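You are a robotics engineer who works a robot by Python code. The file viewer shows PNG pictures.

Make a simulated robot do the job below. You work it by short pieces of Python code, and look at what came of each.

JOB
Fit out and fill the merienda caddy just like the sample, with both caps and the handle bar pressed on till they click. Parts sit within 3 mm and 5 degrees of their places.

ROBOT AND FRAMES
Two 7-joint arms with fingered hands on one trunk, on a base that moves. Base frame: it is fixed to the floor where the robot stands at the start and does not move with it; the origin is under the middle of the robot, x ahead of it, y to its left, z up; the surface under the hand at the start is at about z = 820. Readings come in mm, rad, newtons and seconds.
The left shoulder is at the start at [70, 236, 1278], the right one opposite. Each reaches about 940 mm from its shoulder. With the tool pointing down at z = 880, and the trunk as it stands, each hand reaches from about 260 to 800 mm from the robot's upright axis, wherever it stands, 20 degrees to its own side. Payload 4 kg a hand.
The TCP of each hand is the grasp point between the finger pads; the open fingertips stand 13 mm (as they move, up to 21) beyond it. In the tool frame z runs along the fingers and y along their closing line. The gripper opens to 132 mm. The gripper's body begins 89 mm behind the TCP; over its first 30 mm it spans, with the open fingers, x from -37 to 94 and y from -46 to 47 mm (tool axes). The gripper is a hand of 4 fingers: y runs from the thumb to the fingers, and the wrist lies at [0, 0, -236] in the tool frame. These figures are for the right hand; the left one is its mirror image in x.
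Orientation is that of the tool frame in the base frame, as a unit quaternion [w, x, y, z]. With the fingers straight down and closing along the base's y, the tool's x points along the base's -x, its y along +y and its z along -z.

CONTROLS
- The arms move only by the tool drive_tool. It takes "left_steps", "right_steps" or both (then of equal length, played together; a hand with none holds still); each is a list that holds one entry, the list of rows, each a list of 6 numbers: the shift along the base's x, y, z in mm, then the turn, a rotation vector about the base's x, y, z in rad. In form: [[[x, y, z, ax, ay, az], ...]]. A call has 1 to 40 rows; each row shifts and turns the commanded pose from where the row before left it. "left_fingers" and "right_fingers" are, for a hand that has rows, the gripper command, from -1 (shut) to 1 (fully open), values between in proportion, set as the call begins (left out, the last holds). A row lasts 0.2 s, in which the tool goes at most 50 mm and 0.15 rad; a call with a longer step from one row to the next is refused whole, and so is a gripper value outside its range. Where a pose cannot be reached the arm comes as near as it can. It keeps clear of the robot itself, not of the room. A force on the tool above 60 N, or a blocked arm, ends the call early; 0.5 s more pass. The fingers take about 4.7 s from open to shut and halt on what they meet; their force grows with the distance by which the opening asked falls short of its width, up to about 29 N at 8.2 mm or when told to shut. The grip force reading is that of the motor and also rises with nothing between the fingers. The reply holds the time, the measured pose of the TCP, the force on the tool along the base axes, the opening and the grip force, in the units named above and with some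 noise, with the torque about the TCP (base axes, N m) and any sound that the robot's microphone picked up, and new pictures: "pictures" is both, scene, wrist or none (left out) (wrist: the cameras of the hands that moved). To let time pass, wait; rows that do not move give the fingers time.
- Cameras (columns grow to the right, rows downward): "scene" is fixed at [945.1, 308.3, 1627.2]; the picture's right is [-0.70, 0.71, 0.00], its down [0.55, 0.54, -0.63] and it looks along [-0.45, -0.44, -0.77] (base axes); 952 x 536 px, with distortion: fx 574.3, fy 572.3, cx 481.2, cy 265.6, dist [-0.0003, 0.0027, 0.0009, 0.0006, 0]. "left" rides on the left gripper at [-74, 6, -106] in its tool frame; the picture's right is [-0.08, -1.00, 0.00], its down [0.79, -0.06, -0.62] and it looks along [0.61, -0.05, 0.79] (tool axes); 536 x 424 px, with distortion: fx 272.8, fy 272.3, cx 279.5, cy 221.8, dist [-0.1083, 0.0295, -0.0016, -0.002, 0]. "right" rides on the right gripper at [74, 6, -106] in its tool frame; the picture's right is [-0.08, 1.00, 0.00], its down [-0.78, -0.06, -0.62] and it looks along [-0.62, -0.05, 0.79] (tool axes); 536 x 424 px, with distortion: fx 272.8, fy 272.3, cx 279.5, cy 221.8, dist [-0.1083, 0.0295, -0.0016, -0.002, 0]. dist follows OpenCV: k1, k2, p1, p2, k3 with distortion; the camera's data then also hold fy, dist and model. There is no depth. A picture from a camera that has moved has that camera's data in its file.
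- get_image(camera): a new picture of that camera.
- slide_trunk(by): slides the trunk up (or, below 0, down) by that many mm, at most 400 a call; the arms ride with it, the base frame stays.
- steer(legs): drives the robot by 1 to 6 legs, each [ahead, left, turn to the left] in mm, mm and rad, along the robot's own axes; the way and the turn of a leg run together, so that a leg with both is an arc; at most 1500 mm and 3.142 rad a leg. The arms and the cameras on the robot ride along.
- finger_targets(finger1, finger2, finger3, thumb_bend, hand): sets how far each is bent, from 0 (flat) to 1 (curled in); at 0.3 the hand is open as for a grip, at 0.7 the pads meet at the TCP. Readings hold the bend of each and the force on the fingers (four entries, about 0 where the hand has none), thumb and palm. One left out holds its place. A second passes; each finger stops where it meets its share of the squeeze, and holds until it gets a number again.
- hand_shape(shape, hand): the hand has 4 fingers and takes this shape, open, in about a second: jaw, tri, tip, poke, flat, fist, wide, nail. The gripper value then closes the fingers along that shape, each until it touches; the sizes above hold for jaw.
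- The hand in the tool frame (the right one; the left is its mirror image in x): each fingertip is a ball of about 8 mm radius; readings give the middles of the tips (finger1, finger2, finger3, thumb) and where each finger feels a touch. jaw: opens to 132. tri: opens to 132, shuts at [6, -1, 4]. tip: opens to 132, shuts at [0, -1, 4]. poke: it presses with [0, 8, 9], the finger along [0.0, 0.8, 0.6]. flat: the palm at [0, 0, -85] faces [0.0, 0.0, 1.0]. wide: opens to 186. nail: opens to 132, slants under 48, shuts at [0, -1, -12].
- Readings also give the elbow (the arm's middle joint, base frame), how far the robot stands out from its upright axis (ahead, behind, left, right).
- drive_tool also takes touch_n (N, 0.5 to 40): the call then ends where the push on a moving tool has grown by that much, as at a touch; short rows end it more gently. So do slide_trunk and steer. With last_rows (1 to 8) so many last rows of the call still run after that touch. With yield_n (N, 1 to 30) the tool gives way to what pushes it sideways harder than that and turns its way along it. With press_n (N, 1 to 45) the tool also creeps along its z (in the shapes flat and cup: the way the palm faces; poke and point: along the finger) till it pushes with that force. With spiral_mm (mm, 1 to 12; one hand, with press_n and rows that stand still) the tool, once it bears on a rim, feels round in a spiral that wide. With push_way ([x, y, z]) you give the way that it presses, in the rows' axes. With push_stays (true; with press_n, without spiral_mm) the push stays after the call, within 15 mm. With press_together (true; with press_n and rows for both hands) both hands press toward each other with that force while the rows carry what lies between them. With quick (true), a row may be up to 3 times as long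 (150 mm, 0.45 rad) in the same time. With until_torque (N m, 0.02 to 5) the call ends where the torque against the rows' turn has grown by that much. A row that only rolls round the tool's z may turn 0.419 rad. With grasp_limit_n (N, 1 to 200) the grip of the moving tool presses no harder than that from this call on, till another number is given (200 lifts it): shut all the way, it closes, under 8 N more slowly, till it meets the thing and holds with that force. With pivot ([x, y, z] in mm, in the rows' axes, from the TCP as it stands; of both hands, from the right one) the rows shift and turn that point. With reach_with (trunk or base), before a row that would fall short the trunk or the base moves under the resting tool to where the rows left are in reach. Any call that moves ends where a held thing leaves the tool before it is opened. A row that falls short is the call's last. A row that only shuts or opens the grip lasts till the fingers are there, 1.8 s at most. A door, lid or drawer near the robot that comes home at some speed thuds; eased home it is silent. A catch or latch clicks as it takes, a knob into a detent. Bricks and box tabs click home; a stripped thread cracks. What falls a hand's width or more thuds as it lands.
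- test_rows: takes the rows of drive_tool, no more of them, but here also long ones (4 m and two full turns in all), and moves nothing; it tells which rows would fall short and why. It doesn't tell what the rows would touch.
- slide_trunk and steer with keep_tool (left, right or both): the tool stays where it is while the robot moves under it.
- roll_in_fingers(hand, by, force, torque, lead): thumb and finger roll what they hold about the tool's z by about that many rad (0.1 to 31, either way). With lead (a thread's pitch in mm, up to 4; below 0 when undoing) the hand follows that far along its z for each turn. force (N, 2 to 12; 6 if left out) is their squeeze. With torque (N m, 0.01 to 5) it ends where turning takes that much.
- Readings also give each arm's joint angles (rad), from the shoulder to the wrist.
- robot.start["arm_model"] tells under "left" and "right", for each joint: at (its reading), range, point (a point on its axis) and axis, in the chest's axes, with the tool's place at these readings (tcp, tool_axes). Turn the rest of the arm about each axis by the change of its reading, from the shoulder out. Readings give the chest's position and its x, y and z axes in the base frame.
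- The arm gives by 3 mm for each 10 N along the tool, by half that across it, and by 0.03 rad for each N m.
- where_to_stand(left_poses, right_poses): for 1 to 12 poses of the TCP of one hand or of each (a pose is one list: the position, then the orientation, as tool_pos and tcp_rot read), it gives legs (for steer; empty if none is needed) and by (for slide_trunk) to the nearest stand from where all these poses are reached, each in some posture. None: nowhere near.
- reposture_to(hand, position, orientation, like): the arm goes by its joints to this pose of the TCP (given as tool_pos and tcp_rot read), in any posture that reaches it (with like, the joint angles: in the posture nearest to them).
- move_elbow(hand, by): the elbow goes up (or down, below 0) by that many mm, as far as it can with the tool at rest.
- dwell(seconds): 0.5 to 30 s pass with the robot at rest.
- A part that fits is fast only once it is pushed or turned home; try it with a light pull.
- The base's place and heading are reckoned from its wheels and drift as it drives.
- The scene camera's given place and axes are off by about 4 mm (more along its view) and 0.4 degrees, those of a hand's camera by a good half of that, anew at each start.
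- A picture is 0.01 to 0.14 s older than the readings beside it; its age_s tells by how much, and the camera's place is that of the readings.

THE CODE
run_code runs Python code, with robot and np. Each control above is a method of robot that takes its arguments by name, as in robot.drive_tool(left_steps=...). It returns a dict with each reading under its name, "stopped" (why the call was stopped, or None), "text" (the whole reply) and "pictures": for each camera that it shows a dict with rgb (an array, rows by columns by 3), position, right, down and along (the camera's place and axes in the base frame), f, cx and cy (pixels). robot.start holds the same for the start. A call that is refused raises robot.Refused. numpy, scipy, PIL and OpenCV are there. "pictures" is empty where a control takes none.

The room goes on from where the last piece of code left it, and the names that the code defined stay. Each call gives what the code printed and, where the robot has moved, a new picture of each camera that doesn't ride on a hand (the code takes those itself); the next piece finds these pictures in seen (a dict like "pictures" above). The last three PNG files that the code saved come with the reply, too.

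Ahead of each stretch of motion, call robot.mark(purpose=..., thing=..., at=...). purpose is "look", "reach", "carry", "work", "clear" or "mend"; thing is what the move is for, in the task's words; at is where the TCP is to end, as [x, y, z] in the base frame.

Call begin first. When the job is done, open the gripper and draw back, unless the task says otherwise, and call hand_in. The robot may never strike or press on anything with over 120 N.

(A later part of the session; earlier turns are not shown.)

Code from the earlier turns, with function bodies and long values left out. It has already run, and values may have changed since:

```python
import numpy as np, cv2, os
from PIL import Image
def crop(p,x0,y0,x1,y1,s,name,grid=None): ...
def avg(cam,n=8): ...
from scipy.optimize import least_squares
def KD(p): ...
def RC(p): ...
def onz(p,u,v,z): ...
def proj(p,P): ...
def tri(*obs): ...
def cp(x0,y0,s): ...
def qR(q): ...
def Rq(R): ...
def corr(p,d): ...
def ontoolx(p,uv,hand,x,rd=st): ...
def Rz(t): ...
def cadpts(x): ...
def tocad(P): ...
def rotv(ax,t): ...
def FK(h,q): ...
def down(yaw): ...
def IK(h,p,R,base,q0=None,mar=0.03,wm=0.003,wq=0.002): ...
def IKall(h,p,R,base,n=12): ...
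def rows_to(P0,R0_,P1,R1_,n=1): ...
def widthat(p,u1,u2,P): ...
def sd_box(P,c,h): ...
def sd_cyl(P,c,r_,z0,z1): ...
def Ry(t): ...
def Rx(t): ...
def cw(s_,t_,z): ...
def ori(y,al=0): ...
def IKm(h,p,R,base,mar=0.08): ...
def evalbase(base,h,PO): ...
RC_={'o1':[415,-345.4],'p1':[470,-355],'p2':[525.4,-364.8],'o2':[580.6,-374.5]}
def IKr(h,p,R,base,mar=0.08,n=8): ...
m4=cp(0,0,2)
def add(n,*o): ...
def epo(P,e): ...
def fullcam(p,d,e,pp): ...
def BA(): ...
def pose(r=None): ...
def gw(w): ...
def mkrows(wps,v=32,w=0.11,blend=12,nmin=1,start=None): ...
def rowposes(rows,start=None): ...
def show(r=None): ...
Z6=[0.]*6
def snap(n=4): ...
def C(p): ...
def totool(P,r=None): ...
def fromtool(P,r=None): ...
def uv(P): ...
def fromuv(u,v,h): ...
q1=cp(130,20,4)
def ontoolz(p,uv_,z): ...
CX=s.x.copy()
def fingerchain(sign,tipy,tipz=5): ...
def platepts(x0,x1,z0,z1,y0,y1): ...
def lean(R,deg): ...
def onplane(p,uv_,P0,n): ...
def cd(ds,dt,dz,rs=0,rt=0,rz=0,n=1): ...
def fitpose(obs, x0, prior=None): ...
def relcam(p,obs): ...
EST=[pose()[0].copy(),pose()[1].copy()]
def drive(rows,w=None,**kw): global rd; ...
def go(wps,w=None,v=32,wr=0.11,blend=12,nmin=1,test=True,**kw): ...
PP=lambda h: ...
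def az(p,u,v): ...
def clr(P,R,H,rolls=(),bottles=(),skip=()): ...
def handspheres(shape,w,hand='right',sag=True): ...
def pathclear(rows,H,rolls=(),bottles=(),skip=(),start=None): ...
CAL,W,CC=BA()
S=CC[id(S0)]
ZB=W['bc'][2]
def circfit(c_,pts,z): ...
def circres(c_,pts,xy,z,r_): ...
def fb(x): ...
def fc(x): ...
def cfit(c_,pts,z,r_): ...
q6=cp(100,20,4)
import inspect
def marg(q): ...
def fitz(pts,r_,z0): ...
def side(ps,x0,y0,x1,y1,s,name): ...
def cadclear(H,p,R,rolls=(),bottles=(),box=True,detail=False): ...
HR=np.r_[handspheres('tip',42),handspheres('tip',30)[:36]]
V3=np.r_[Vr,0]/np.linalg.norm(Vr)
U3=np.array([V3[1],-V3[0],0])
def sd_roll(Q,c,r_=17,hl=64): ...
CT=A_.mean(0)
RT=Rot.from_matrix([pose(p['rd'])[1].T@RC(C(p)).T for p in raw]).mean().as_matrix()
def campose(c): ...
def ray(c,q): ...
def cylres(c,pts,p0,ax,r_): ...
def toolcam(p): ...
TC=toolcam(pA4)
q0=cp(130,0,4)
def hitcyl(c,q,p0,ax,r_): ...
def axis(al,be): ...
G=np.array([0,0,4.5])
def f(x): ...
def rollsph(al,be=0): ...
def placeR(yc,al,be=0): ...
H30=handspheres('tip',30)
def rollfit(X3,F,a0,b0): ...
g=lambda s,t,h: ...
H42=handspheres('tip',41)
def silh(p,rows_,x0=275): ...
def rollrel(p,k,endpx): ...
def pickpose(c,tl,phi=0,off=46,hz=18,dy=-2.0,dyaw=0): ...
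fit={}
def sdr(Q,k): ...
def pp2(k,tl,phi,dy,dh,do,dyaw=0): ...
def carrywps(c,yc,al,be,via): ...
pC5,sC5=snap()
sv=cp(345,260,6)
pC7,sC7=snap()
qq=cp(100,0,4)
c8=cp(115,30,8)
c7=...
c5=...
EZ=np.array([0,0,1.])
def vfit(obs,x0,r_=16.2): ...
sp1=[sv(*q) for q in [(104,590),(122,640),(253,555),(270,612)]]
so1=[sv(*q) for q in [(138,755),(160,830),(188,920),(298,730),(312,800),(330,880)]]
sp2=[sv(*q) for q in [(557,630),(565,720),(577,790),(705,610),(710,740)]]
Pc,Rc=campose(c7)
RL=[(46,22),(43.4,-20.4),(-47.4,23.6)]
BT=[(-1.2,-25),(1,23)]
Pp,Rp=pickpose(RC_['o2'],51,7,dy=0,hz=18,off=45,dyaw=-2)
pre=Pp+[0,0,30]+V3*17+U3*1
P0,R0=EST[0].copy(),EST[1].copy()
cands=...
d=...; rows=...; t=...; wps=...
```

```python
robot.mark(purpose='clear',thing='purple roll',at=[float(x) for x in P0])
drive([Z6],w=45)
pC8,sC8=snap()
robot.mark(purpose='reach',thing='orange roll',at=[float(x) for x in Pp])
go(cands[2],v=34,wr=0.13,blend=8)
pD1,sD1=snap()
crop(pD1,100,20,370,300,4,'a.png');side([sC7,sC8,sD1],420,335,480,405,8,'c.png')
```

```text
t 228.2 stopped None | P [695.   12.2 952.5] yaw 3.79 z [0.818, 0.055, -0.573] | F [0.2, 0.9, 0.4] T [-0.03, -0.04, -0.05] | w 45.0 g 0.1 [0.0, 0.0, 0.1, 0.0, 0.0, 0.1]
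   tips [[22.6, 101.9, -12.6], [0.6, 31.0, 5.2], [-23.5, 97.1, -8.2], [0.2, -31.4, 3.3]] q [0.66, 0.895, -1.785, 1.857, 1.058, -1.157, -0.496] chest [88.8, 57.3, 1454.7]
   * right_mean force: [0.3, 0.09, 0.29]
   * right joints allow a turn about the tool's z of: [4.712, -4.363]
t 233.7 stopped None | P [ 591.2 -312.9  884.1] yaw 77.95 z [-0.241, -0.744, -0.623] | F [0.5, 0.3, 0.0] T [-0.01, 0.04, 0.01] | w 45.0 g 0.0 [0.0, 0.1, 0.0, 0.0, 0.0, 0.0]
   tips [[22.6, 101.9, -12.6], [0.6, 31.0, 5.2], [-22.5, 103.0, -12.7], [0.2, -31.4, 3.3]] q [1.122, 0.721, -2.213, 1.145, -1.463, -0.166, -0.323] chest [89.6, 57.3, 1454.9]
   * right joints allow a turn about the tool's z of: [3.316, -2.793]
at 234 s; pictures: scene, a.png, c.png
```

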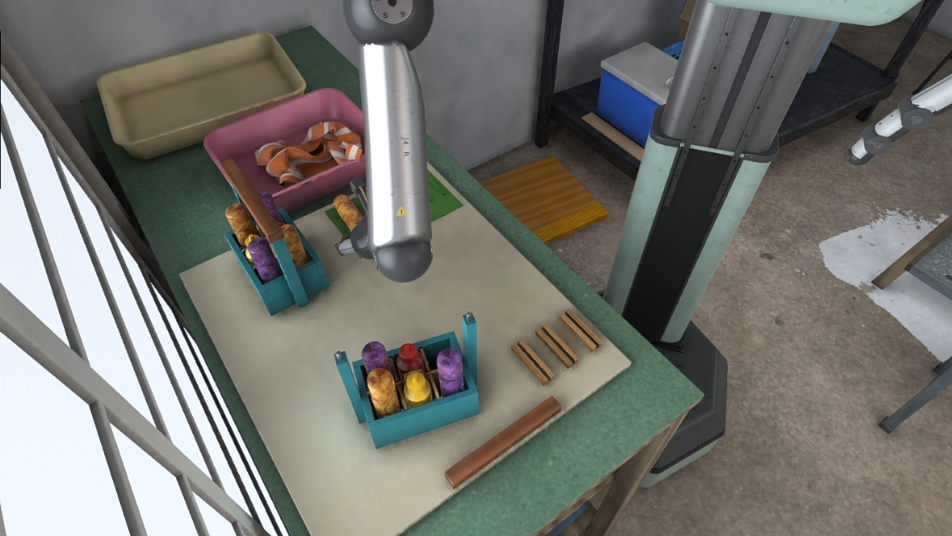

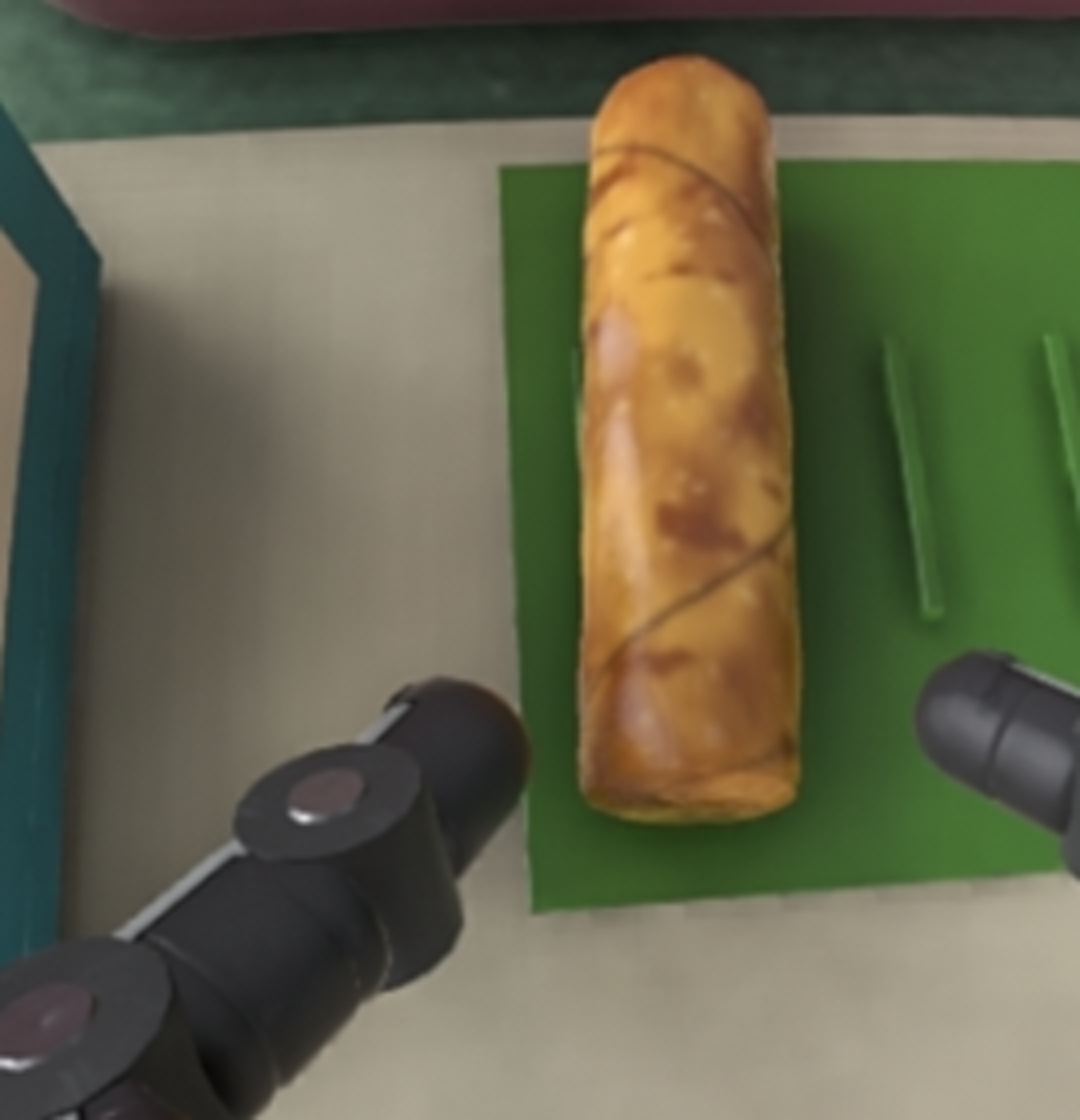

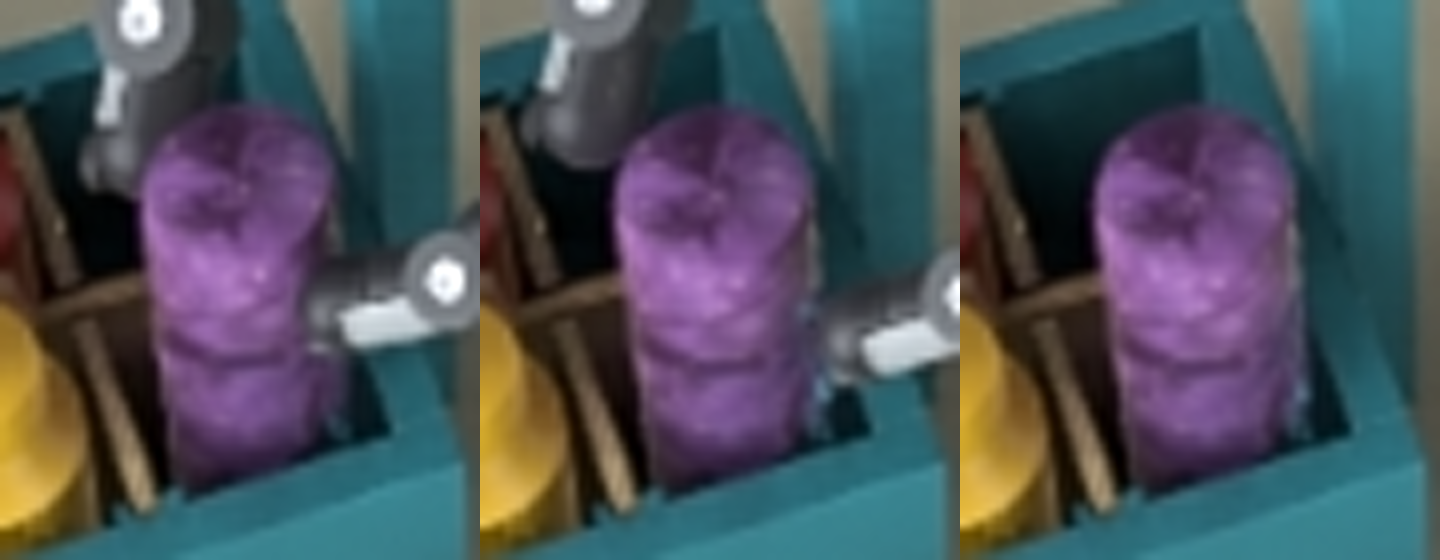

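```python
c=dict(TC);P,R=EST;c['position']=P+R@CT;c['right'],c['down'],c['along']=(R@RT).T
k='o2';pp=silh(pD1,range(66,205,6));c0=np.r_[RC_[k],ZB+17.5]+46*V3
s2=least_squares(lambda x:cylres(c,pp,c0+U3*x[0],Rz(x[1])@V3,x[2]),[0,0,16.3],loss='soft_l1',f_scale=.4)
dv=(onz(c,*q6(690,797),ZB+18)-c0)@V3-17;print(s2.x,np.degrees(s2.x[1]),dv)
ax=Rz(s2.x[1])@V3;fit[k]=(c0+U3*s2.x[0]+ax*dv,ax)
assert abs(s2.x[0])<7 and abs(dv)<6
Pp,Rp=pp2('o2',51,7,0,0.3,0)
go([(Pp+[0,0,14]+V3*7,Rp),(Pp,Rp)],v=9,wr=0.06,blend=3,touch_n=3)
pD2,sD2=snap()
crop(pD2,130,20,400,300,4,'a.png')
s=least_squares(lambda x:cylres(TC,silh(pD2,range(55,180,6)),G+[0,x[0],0],axis(39,x[1]),x[2]),[0,0,16.4],loss='soft_l1',f_scale=.4);print(s.x)
```

```text
[ 2.73 -0.07 17.01] -3.8061461829492966 -1.5661035015210771
t 235.6 stopped None | P [ 591.2 -329.1  855.8] yaw 76.38 z [-0.258, -0.737, -0.625] | F [-0.8, -0.2, 0.1] T [-0.03, 0.02, -0.01] | w 45.0 g 0.1 [0.0, 0.1, 0.0, 0.0, 0.0, 0.0]
   tips [[22.6, 101.9, -12.6], [0.6, 31.0, 5.2], [-22.5, 103.0, -12.7], [0.2, -31.4, 3.3]] q [1.044, 0.679, -2.22, 0.998, -1.393, -0.133, -0.379] chest [89.5, 57.2, 1454.9]
   * right joints allow a turn about the tool's z of: [3.316, -2.618]
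[ 0.24  0.02 16.8 ]
at 236 s; pictures: scene, a.png
```

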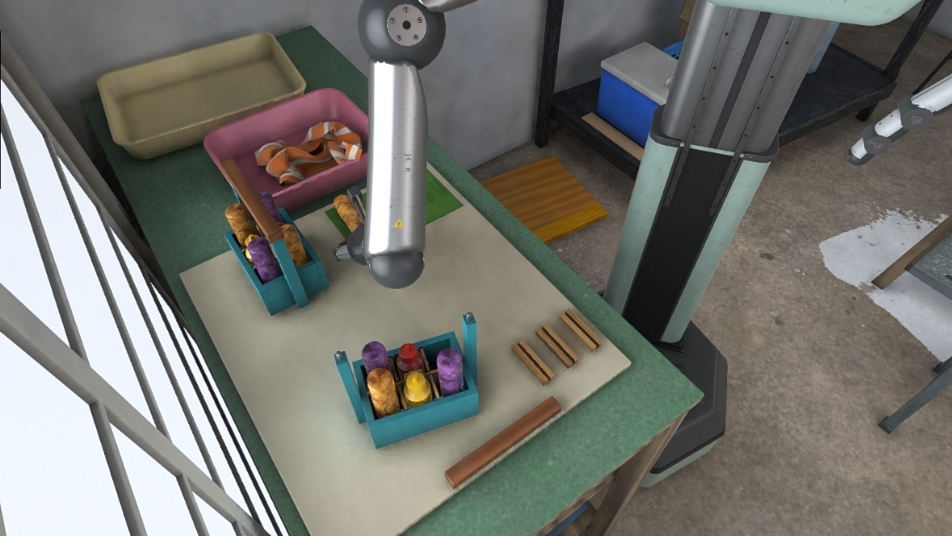

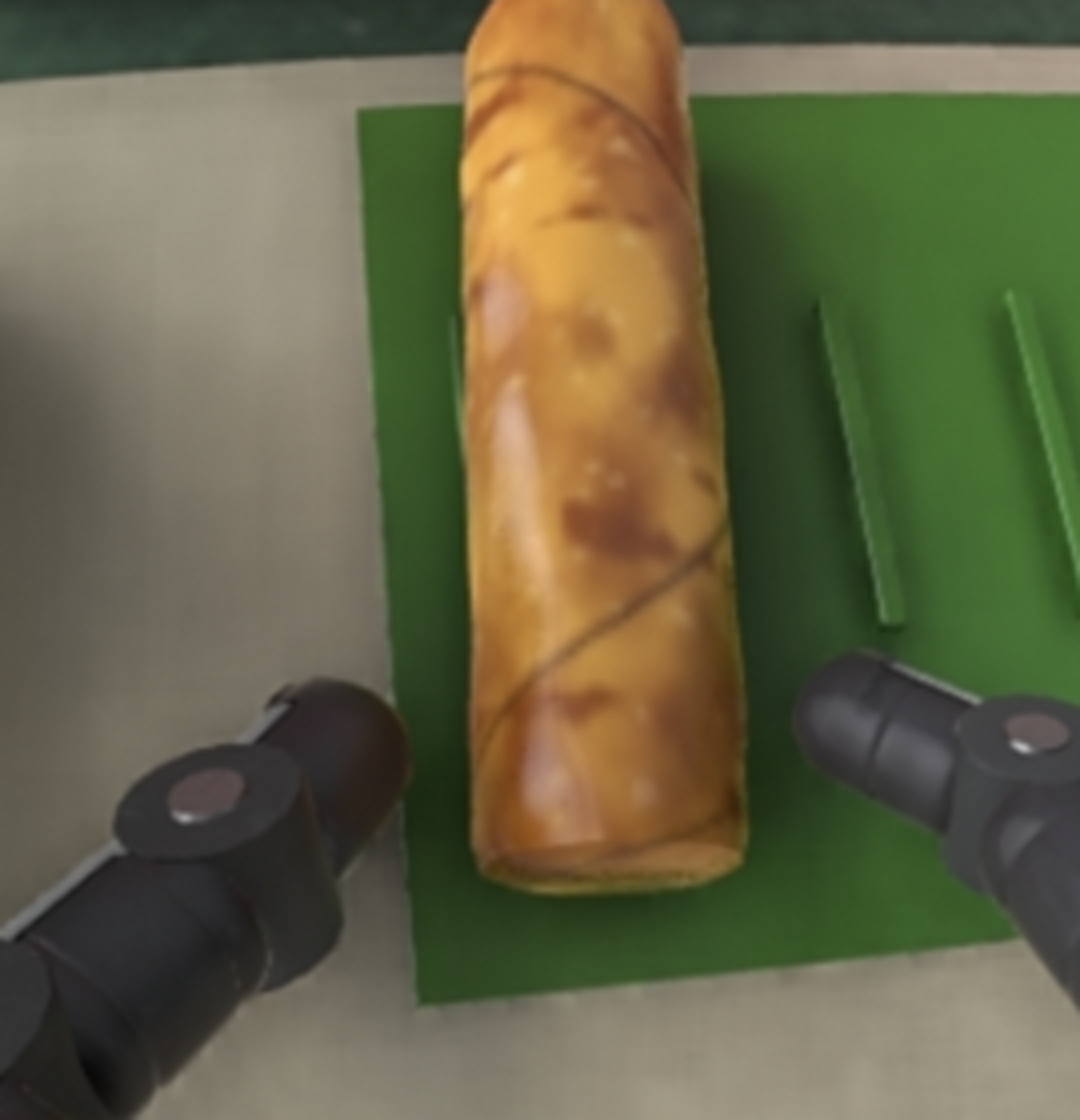

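```python
RL=[(46,22),(43.4,-20.4),(-46.7,24)]
for yc in (113,116,128):
  for via in ([(-38,-100,222),(-44.5,-34,220),(-46,-23,206)],[(-28,-95,205),(-43,-32,200)]):
    wps=carrywps((-46,-23),yc,39,0,via)
    rows=mkrows(wps,30,0.12,7,start=tuple(EST))
    print(yc,len(rows),pathclear(rows,np.r_[H30,rollsph(39)],RL,BT),'\n   ',pathclear(cd(0,0,-69,n=6),HR,RL,BT,start=wps[-1]))
    t=robot.test_rows(right_steps=[rows+cd(0,0,-68,n=3)])['text'];print(t[:250].split('\n')[0])
drive([Z6]*5,w=0,grasp_limit_n=8)
pD3,sD3=snap(2)
crop(pD3,130,20,400,300,4,'a.png')
s=least_squares(lambda x:cylres(TC,silh(pD3,range(55,180,6)),G+[0,x[0],0],axis(39,x[1]),x[2]),[0,0,16.4],loss='soft_l1',f_scale=.4);print(s.x);y3,b3,r3=s.x
```

```text
113 20 {'box': 7.8, 'post-1': 16.9, 'roll(-46.7, 24)': 12.2, 'bot(-1.2, -25)': 10.2, 'bot(1, 23)': 30.8, 'tab': 21.9, 'sample': 32.9, 'board': 4.9} 
    {'box': 37.9, 'post-1': 16.3, 'roll(46, 22)': 34.7, 'roll(43.4, -20.4)': 7.9, 'roll(-46.7, 24)': 17.8, 'bot(-1.2, -25)': 7.2, 'bot(1, 23)': 21.9, 'tab': 27.0}
every row is in reach
113 19 {'box': 7.8, 'post-1': 16.9, 'roll(-46.7, 24)': 12.2, 'bot(-1.2, -25)': 10.2, 'bot(1, 23)': 30.8, 'tab': 21.9, 'sample': 32.9, 'board': 4.9} 
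    {'box': 37.9, 'post-1': 16.3, 'roll(46, 22)': 34.7, 'roll(43.4, -20.4)': 7.9, 'roll(-46.7, 24)': 17.8, 'bot(-1.2, -25)': 7.2, 'bot(1, 23)': 21.9, 'tab': 27.0}
every row is in reach
116 20 {'box': 7.8, 'post-1': 16.9, 'roll(-46.7, 24)': 12.2, 'bot(-1.2, -25)': 10.3, 'bot(1, 23)': 30.9, 'tab': 21.8, 'sample': 32.9, 'board': 4.9} 
    {'box': 37.9, 'post-1': 17.5, 'roll(46, 22)': 31.9, 'roll(43.4, -20.4)': 7.1, 'roll(-46.7, 24)': 16.5, 'bot(-1.2, -25)': 8.4, 'bot(1, 23)': 21.0, 'tab': 26.8}
every row is in reach
116 19 {'box': 7.8, 'post-1': 16.9, 'roll(-46.7, 24)': 12.2, 'bot(-1.2, -25)': 10.3, 'bot(1, 23)': 30.9, 'tab': 21.8, 'sample': 32.9, 'board': 4.9} 
    {'box': 37.9, 'post-1': 17.5, 'roll(46, 22)': 31.9, 'roll(43.4, -20.4)': 7.1, 'roll(-46.7, 24)': 16.5, 'bot(-1.2, -25)': 8.4, 'bot(1, 23)': 21.0, 'tab': 26.8}
every row is in reach
128 20 {'box': 7.8, 'post-1': 17.0, 'roll(-46.7, 24)': 12.2, 'bot(-1.2, -25)': 10.5, 'bot(1, 23)': 30.5, 'tab': 22.1, 'sample': 32.9, 'board': 4.9} 
    {'box': 37.9, 'post-1': 22.3, 'roll(46, 22)': 22.5, 'roll(43.4, -20.4)': 7.1, 'roll(-46.7, 24)': 11.2, 'bot(-1.2, -25)': 13.5, 'bot(1, 23)': 18.9, 'tab': 26.5}
every row is in reach
128 19 {'box': 7.8, 'post-1': 17.0, 'roll(-46.7, 24)': 12.2, 'bot(-1.2, -25)': 10.5, 'bot(1, 23)': 30.5, 'tab': 22.1, 'sample': 32.9, 'board': 5.0} 
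    {'box': 37.9, 'post-1': 22.3, 'roll(46, 22)': 22.5, 'roll(43.4, -20.4)': 7.1, 'roll(-46.7, 24)': 11.2, 'bot(-1.2, -25)': 13.5, 'bot(1, 23)': 18.9, 'tab': 26.5}
every row is in reach
t 237.9 stopped None | P [ 591.1 -329.3  855.8] yaw 76.47 z [-0.256, -0.738, -0.624] | F [-0.2, 0.1, 0.3] T [0.01, 0.04, 0.02] | w 28.2 g 8.6 [0.0, 6.7, 0.1, 0.0, 6.8, 0.0]
   tips [[22.5, 84.4, 0.9], [-0.1, 20.4, 4.7], [-23.1, 81.4, 2.2], [-0.2, -22.8, 3.2]] q [1.044, 0.681, -2.218, 1.0, -1.393, -0.134, -0.379] chest [89.6, 57.2, 1454.9]
   * right_mean force: [0.22, -0.04, -0.06]
   * right_touch: [-, [-1.6, 15.6, 5.9], -, [-1.6, -15.9, 3.5]]
   * right joints allow a turn about the tool's z of: [3.316, -2.618]
[-0.28  0.22 16.16]
at 238 s; pictures: scene, a.png
```

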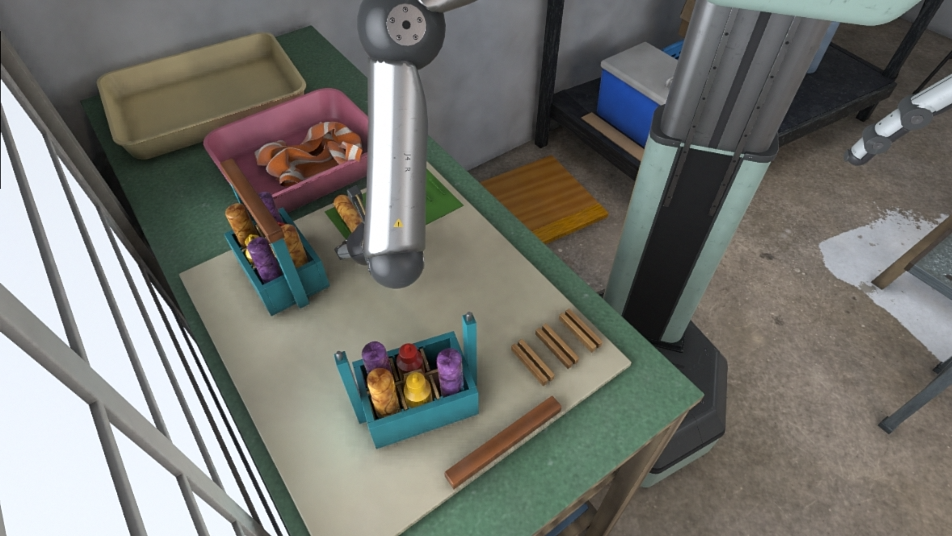

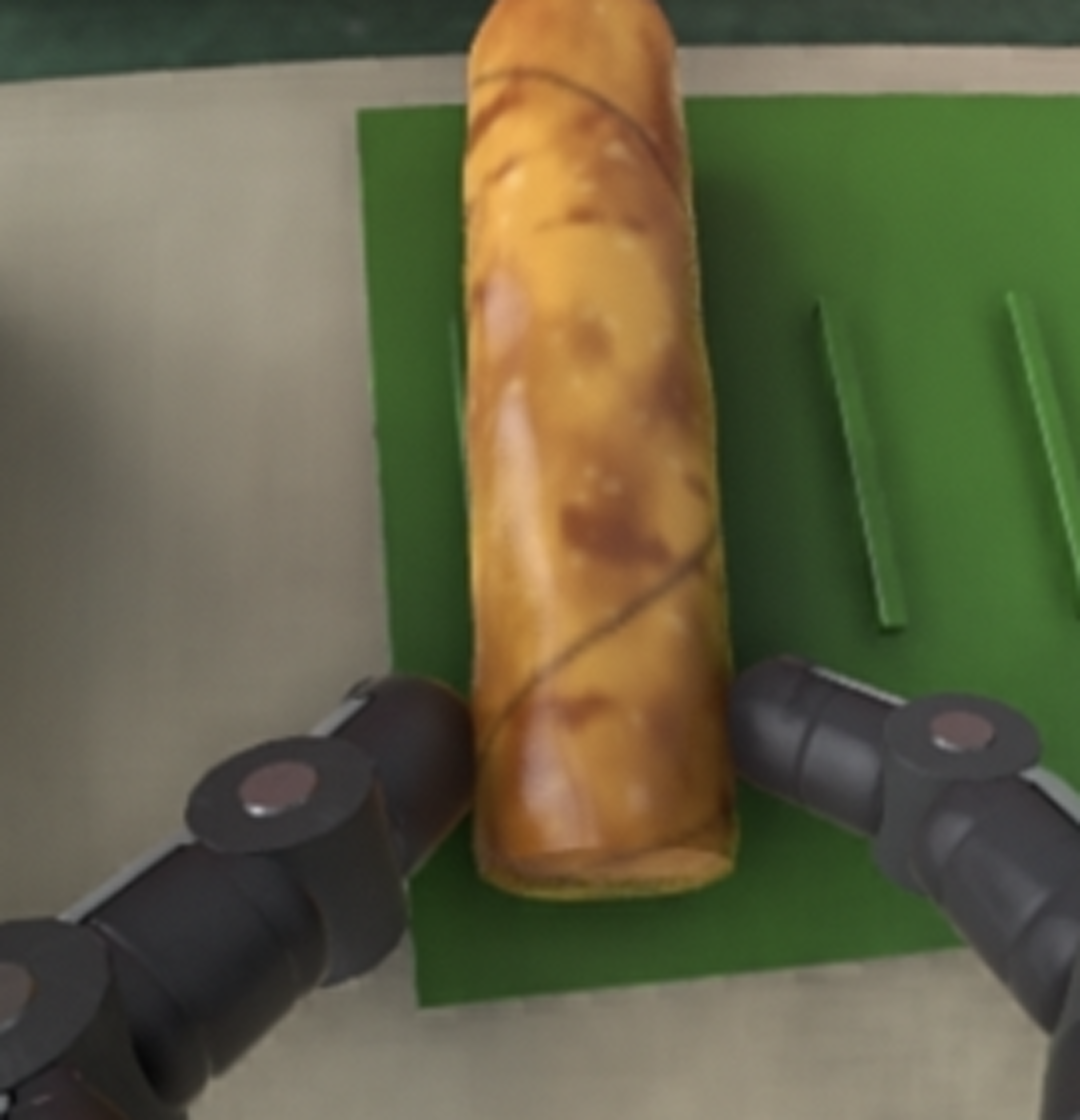

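```python
F3=[(618,149),(623,242),(613,485),(697,487),(675,624),(592,340),(581,213),(511,180)]
X3=np.array([hitcyl(TC,q1(*q),G+[0,y3,0],axis(39,b3),r3) for q in F3])-G
robot.mark(purpose='carry',thing='orange roll',at=[float(x) for x in cw(-46,-23,121)])
wps=carrywps((-46.5,-23.3),117,38.8,b3,[(-28,-95,205),(-43,-32,200)])
go(wps,v=30,wr=0.12,blend=7)
pD5,sD5=snap()
crop(pD5,130,0,400,280,4,'a.png');crop(sD5,345,260,515,440,6,'b.png')
Image.fromarray(cv2.resize(pD5['rgb'],None,fx=2,fy=2,interpolation=cv2.INTER_CUBIC)).save('c.png')
```

```text
t 242.2 stopped None | P [ 681.5  -33.9 1024.2] yaw -268.90 z [-0.011, 0.629, -0.777] | F [1.1, -0.8, -1.7] T [-0.02, -0.02, 0.02] | w 28.5 g 7.8 [0.0, 6.6, 0.0, 0.0, 6.7, 0.0]
   tips [[22.6, 80.3, 2.7], [-0.1, 20.4, 4.7], [-22.4, 77.4, 3.3], [-0.2, -22.8, 3.2]] q [1.484, 1.375, -2.066, 1.752, -0.497, 0.351, -0.71] chest [90.5, 55.4, 1455.6]
   * right_touch: [-, [-1.3, 16.2, 6.0], -, [-0.4, -16.0, 4.3]]
   * right joints allow a turn about the tool's z of: [3.665, -2.269]
at 242 s; pictures: scene, a.png, b.png, c.png
```

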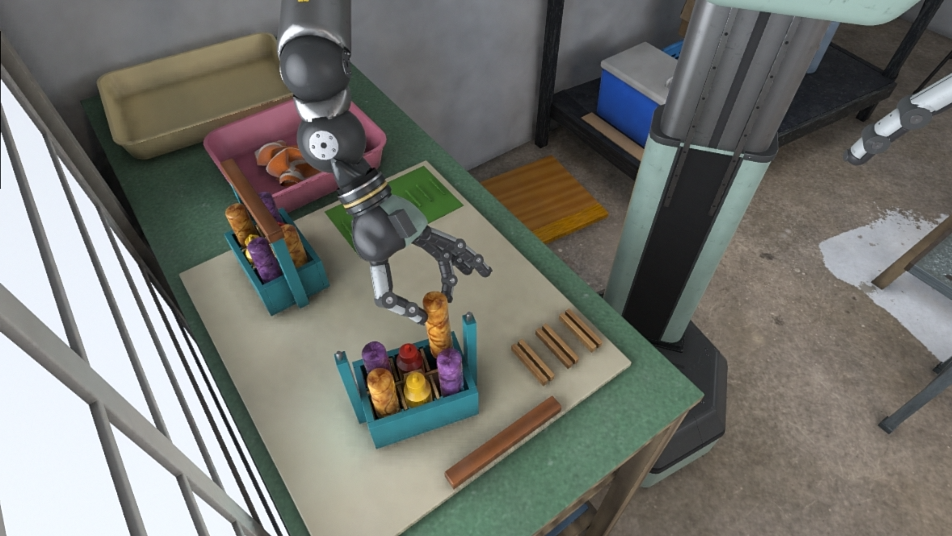

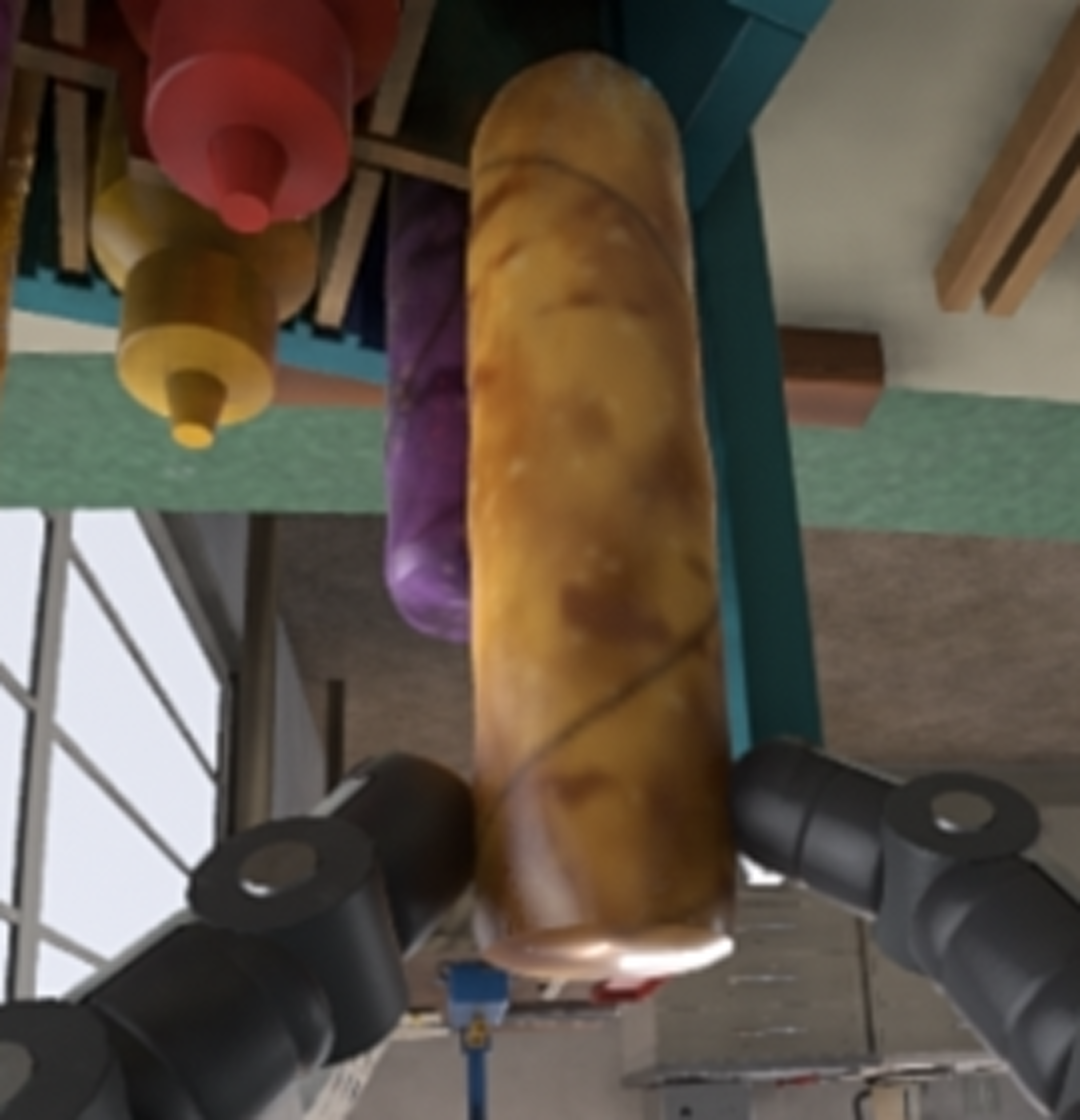

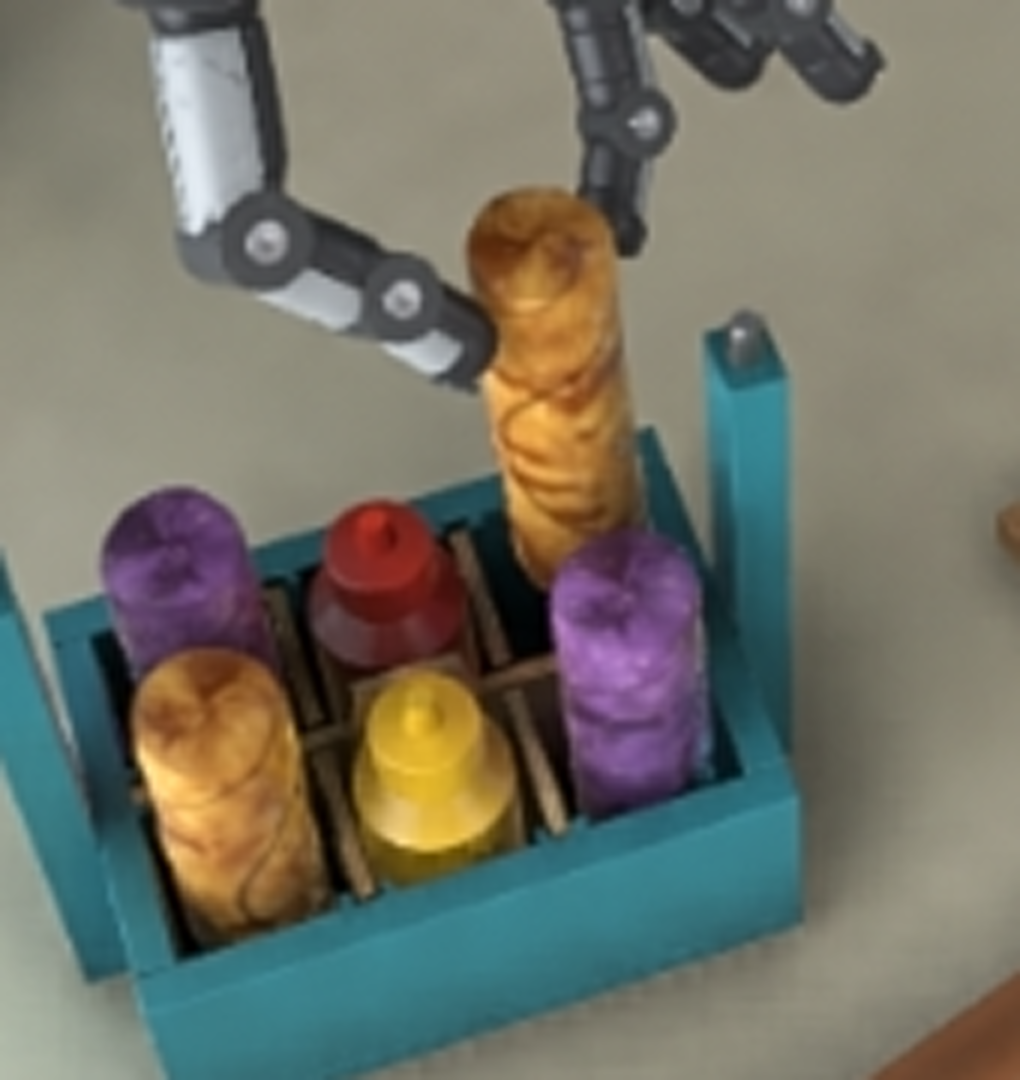

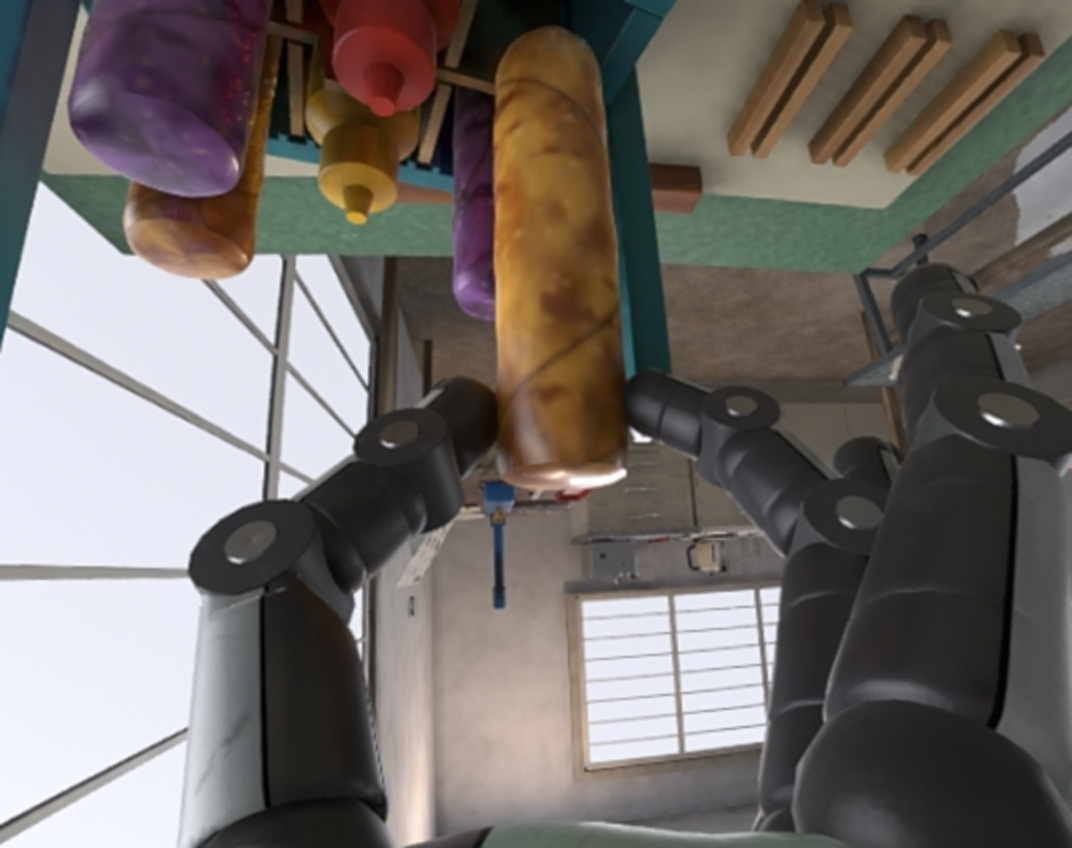

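```python
al,be,e=rollfit(X3,[q0(*q) for q in [(619,234),(624,326),(613,567),(697,567),(675,703),(592,423),(581,298),(512,265)]],39,b3);print(al,be,e)
c_=relcam(pD5,[(cw(-1.1,-25,112),q0(245,212)),(cw(1.2,23.1,112),q0(194,436)),(cw(-22,42.9,66),q0(327,326)),(cw(-13,0.4,83),q0(12,50))][:3])
print('check',tocad(onz(c_,*q0(74,270),ZB+66)),tocad(onz(c_,*q0(20,310),ZB+69.8)),tocad(onz(c_,*q0(380,381),ZB+69.8)),tocad(onz(c_,*q0(830,0),ZB+69.8)),tocad(onz(c_,*q0(440,168),ZB+66)))
Pc,Rc=campose(c_)
print('grip',tocad(Pc+Rc@G),'foot',tocad(Pc+Rc@(G+107*axis(al,be))),'EST',tocad(EST[0]+EST[1]@G))
hs=[q0(*q) for q in [(470,180),(465,330),(468,480),(473,640),(474,780),(476,900),(686,180),(700,330),(716,480),(725,640),(730,760),(737,900)]]
ss=[sv(*q) for q in [(467,265),(485,400),(498,480),(512,550),(617,260),(630,370),(640,450),(647,510)]]
def f(x):
    a=cw(x[0],x[1],186);b=cw(x[2],x[3],79);ax=(a-b)/np.linalg.norm(a-b);return np.r_[cylres(c_,hs,a,ax,x[4]),cylres(S,ss,a,ax,x[5])*.6]
s=least_squares(f,[-46,-23,-46,-23,16,16]);print(s.x)
print('p1',vfit([(c_,[m4(*q) for q in [(90,10),(80,55),(70,100),(270,10),(258,80),(246,160)]]),(c5,[c8(*q) for q in [(156,350),(160,500),(176,760),(552,400),(562,540),(574,780)]])],[44,-21],16.5))
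```

```text
38.27307535440471 0.24733684209417967 0.8051148516298667
relcam shift [-0.4   0.44  0.22] [ 0.32 -0.   -0.07] res 1.0055471531937314
check [24.17 43.77 66.  ] [33.47 52.9  69.8 ] [-35.    52.01  69.8 ] [-75.88 -50.96  69.8 ] [-33.27   0.45  66.  ]
grip [-46.18 -24.76 187.08] foot [-46.77 -24.34  80.08] EST [-46.45 -23.81 186.02]
[-46.8  -22.45 -48.   -22.51  15.94  16.32]
p1 (array([ 44.2, -20.3]), np.float64(0.4))
at 242 s; pictures: none, as the robot has not moved
```

```python
rows=cd(1.3,0.2,-3)+cd(0,0,-57,n=11)+cd(0,0,-15,n=6)
drive(rows,touch_n=2.5)
print(tocad(pose()[0]+pose()[1]@G))
pD7,sD7=snap()
Image.fromarray(cv2.resize(pD7['rgb'],None,fx=2,fy=2,interpolation=cv2.INTER_CUBIC)).save('a.png');crop(sD7,345,260,515,440,6,'b.png');crop(pD7,130,0,400,280,4,'c.png')
```

```text
t 246.3 stopped stopped in row 18 (right hand): the force on the tool changed by as much as was asked; the commanded pose now lies on the row's line, as far along as the tool got | P [683.6 -34.2 955.1] yaw -268.90 z [-0.011, 0.629, -0.777] | F [0.4, -0.4, -0.6] T [0.0, 0.05, -0.02] | w 28.4 g 8.0 [0.0, 6.8, 0.0, 0.0, 6.7, 0.1]
   tips [[22.6, 80.3, 2.7], [-0.1, 20.4, 4.7], [-22.4, 77.4, 3.3], [-0.2, -22.8, 3.2]] q [1.307, 1.257, -2.08, 1.602, -0.316, 0.374, -0.723] chest [90.7, 55.5, 1455.5]
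   * right_touch: [-, [-0.5, 16.1, 6.2], -, [-0.6, -16.2, 3.5]]
   * right joints allow a turn about the tool's z of: [3.84, -2.443]
   * stopped in row 18 (right hand): the force on the tool changed by as much as was asked; the commanded pose now lies on the row's line, as far along as the tool got
[-44.3  -24.37 116.98]
at 246 s; pictures: scene, a.png, b.png, c.png
```

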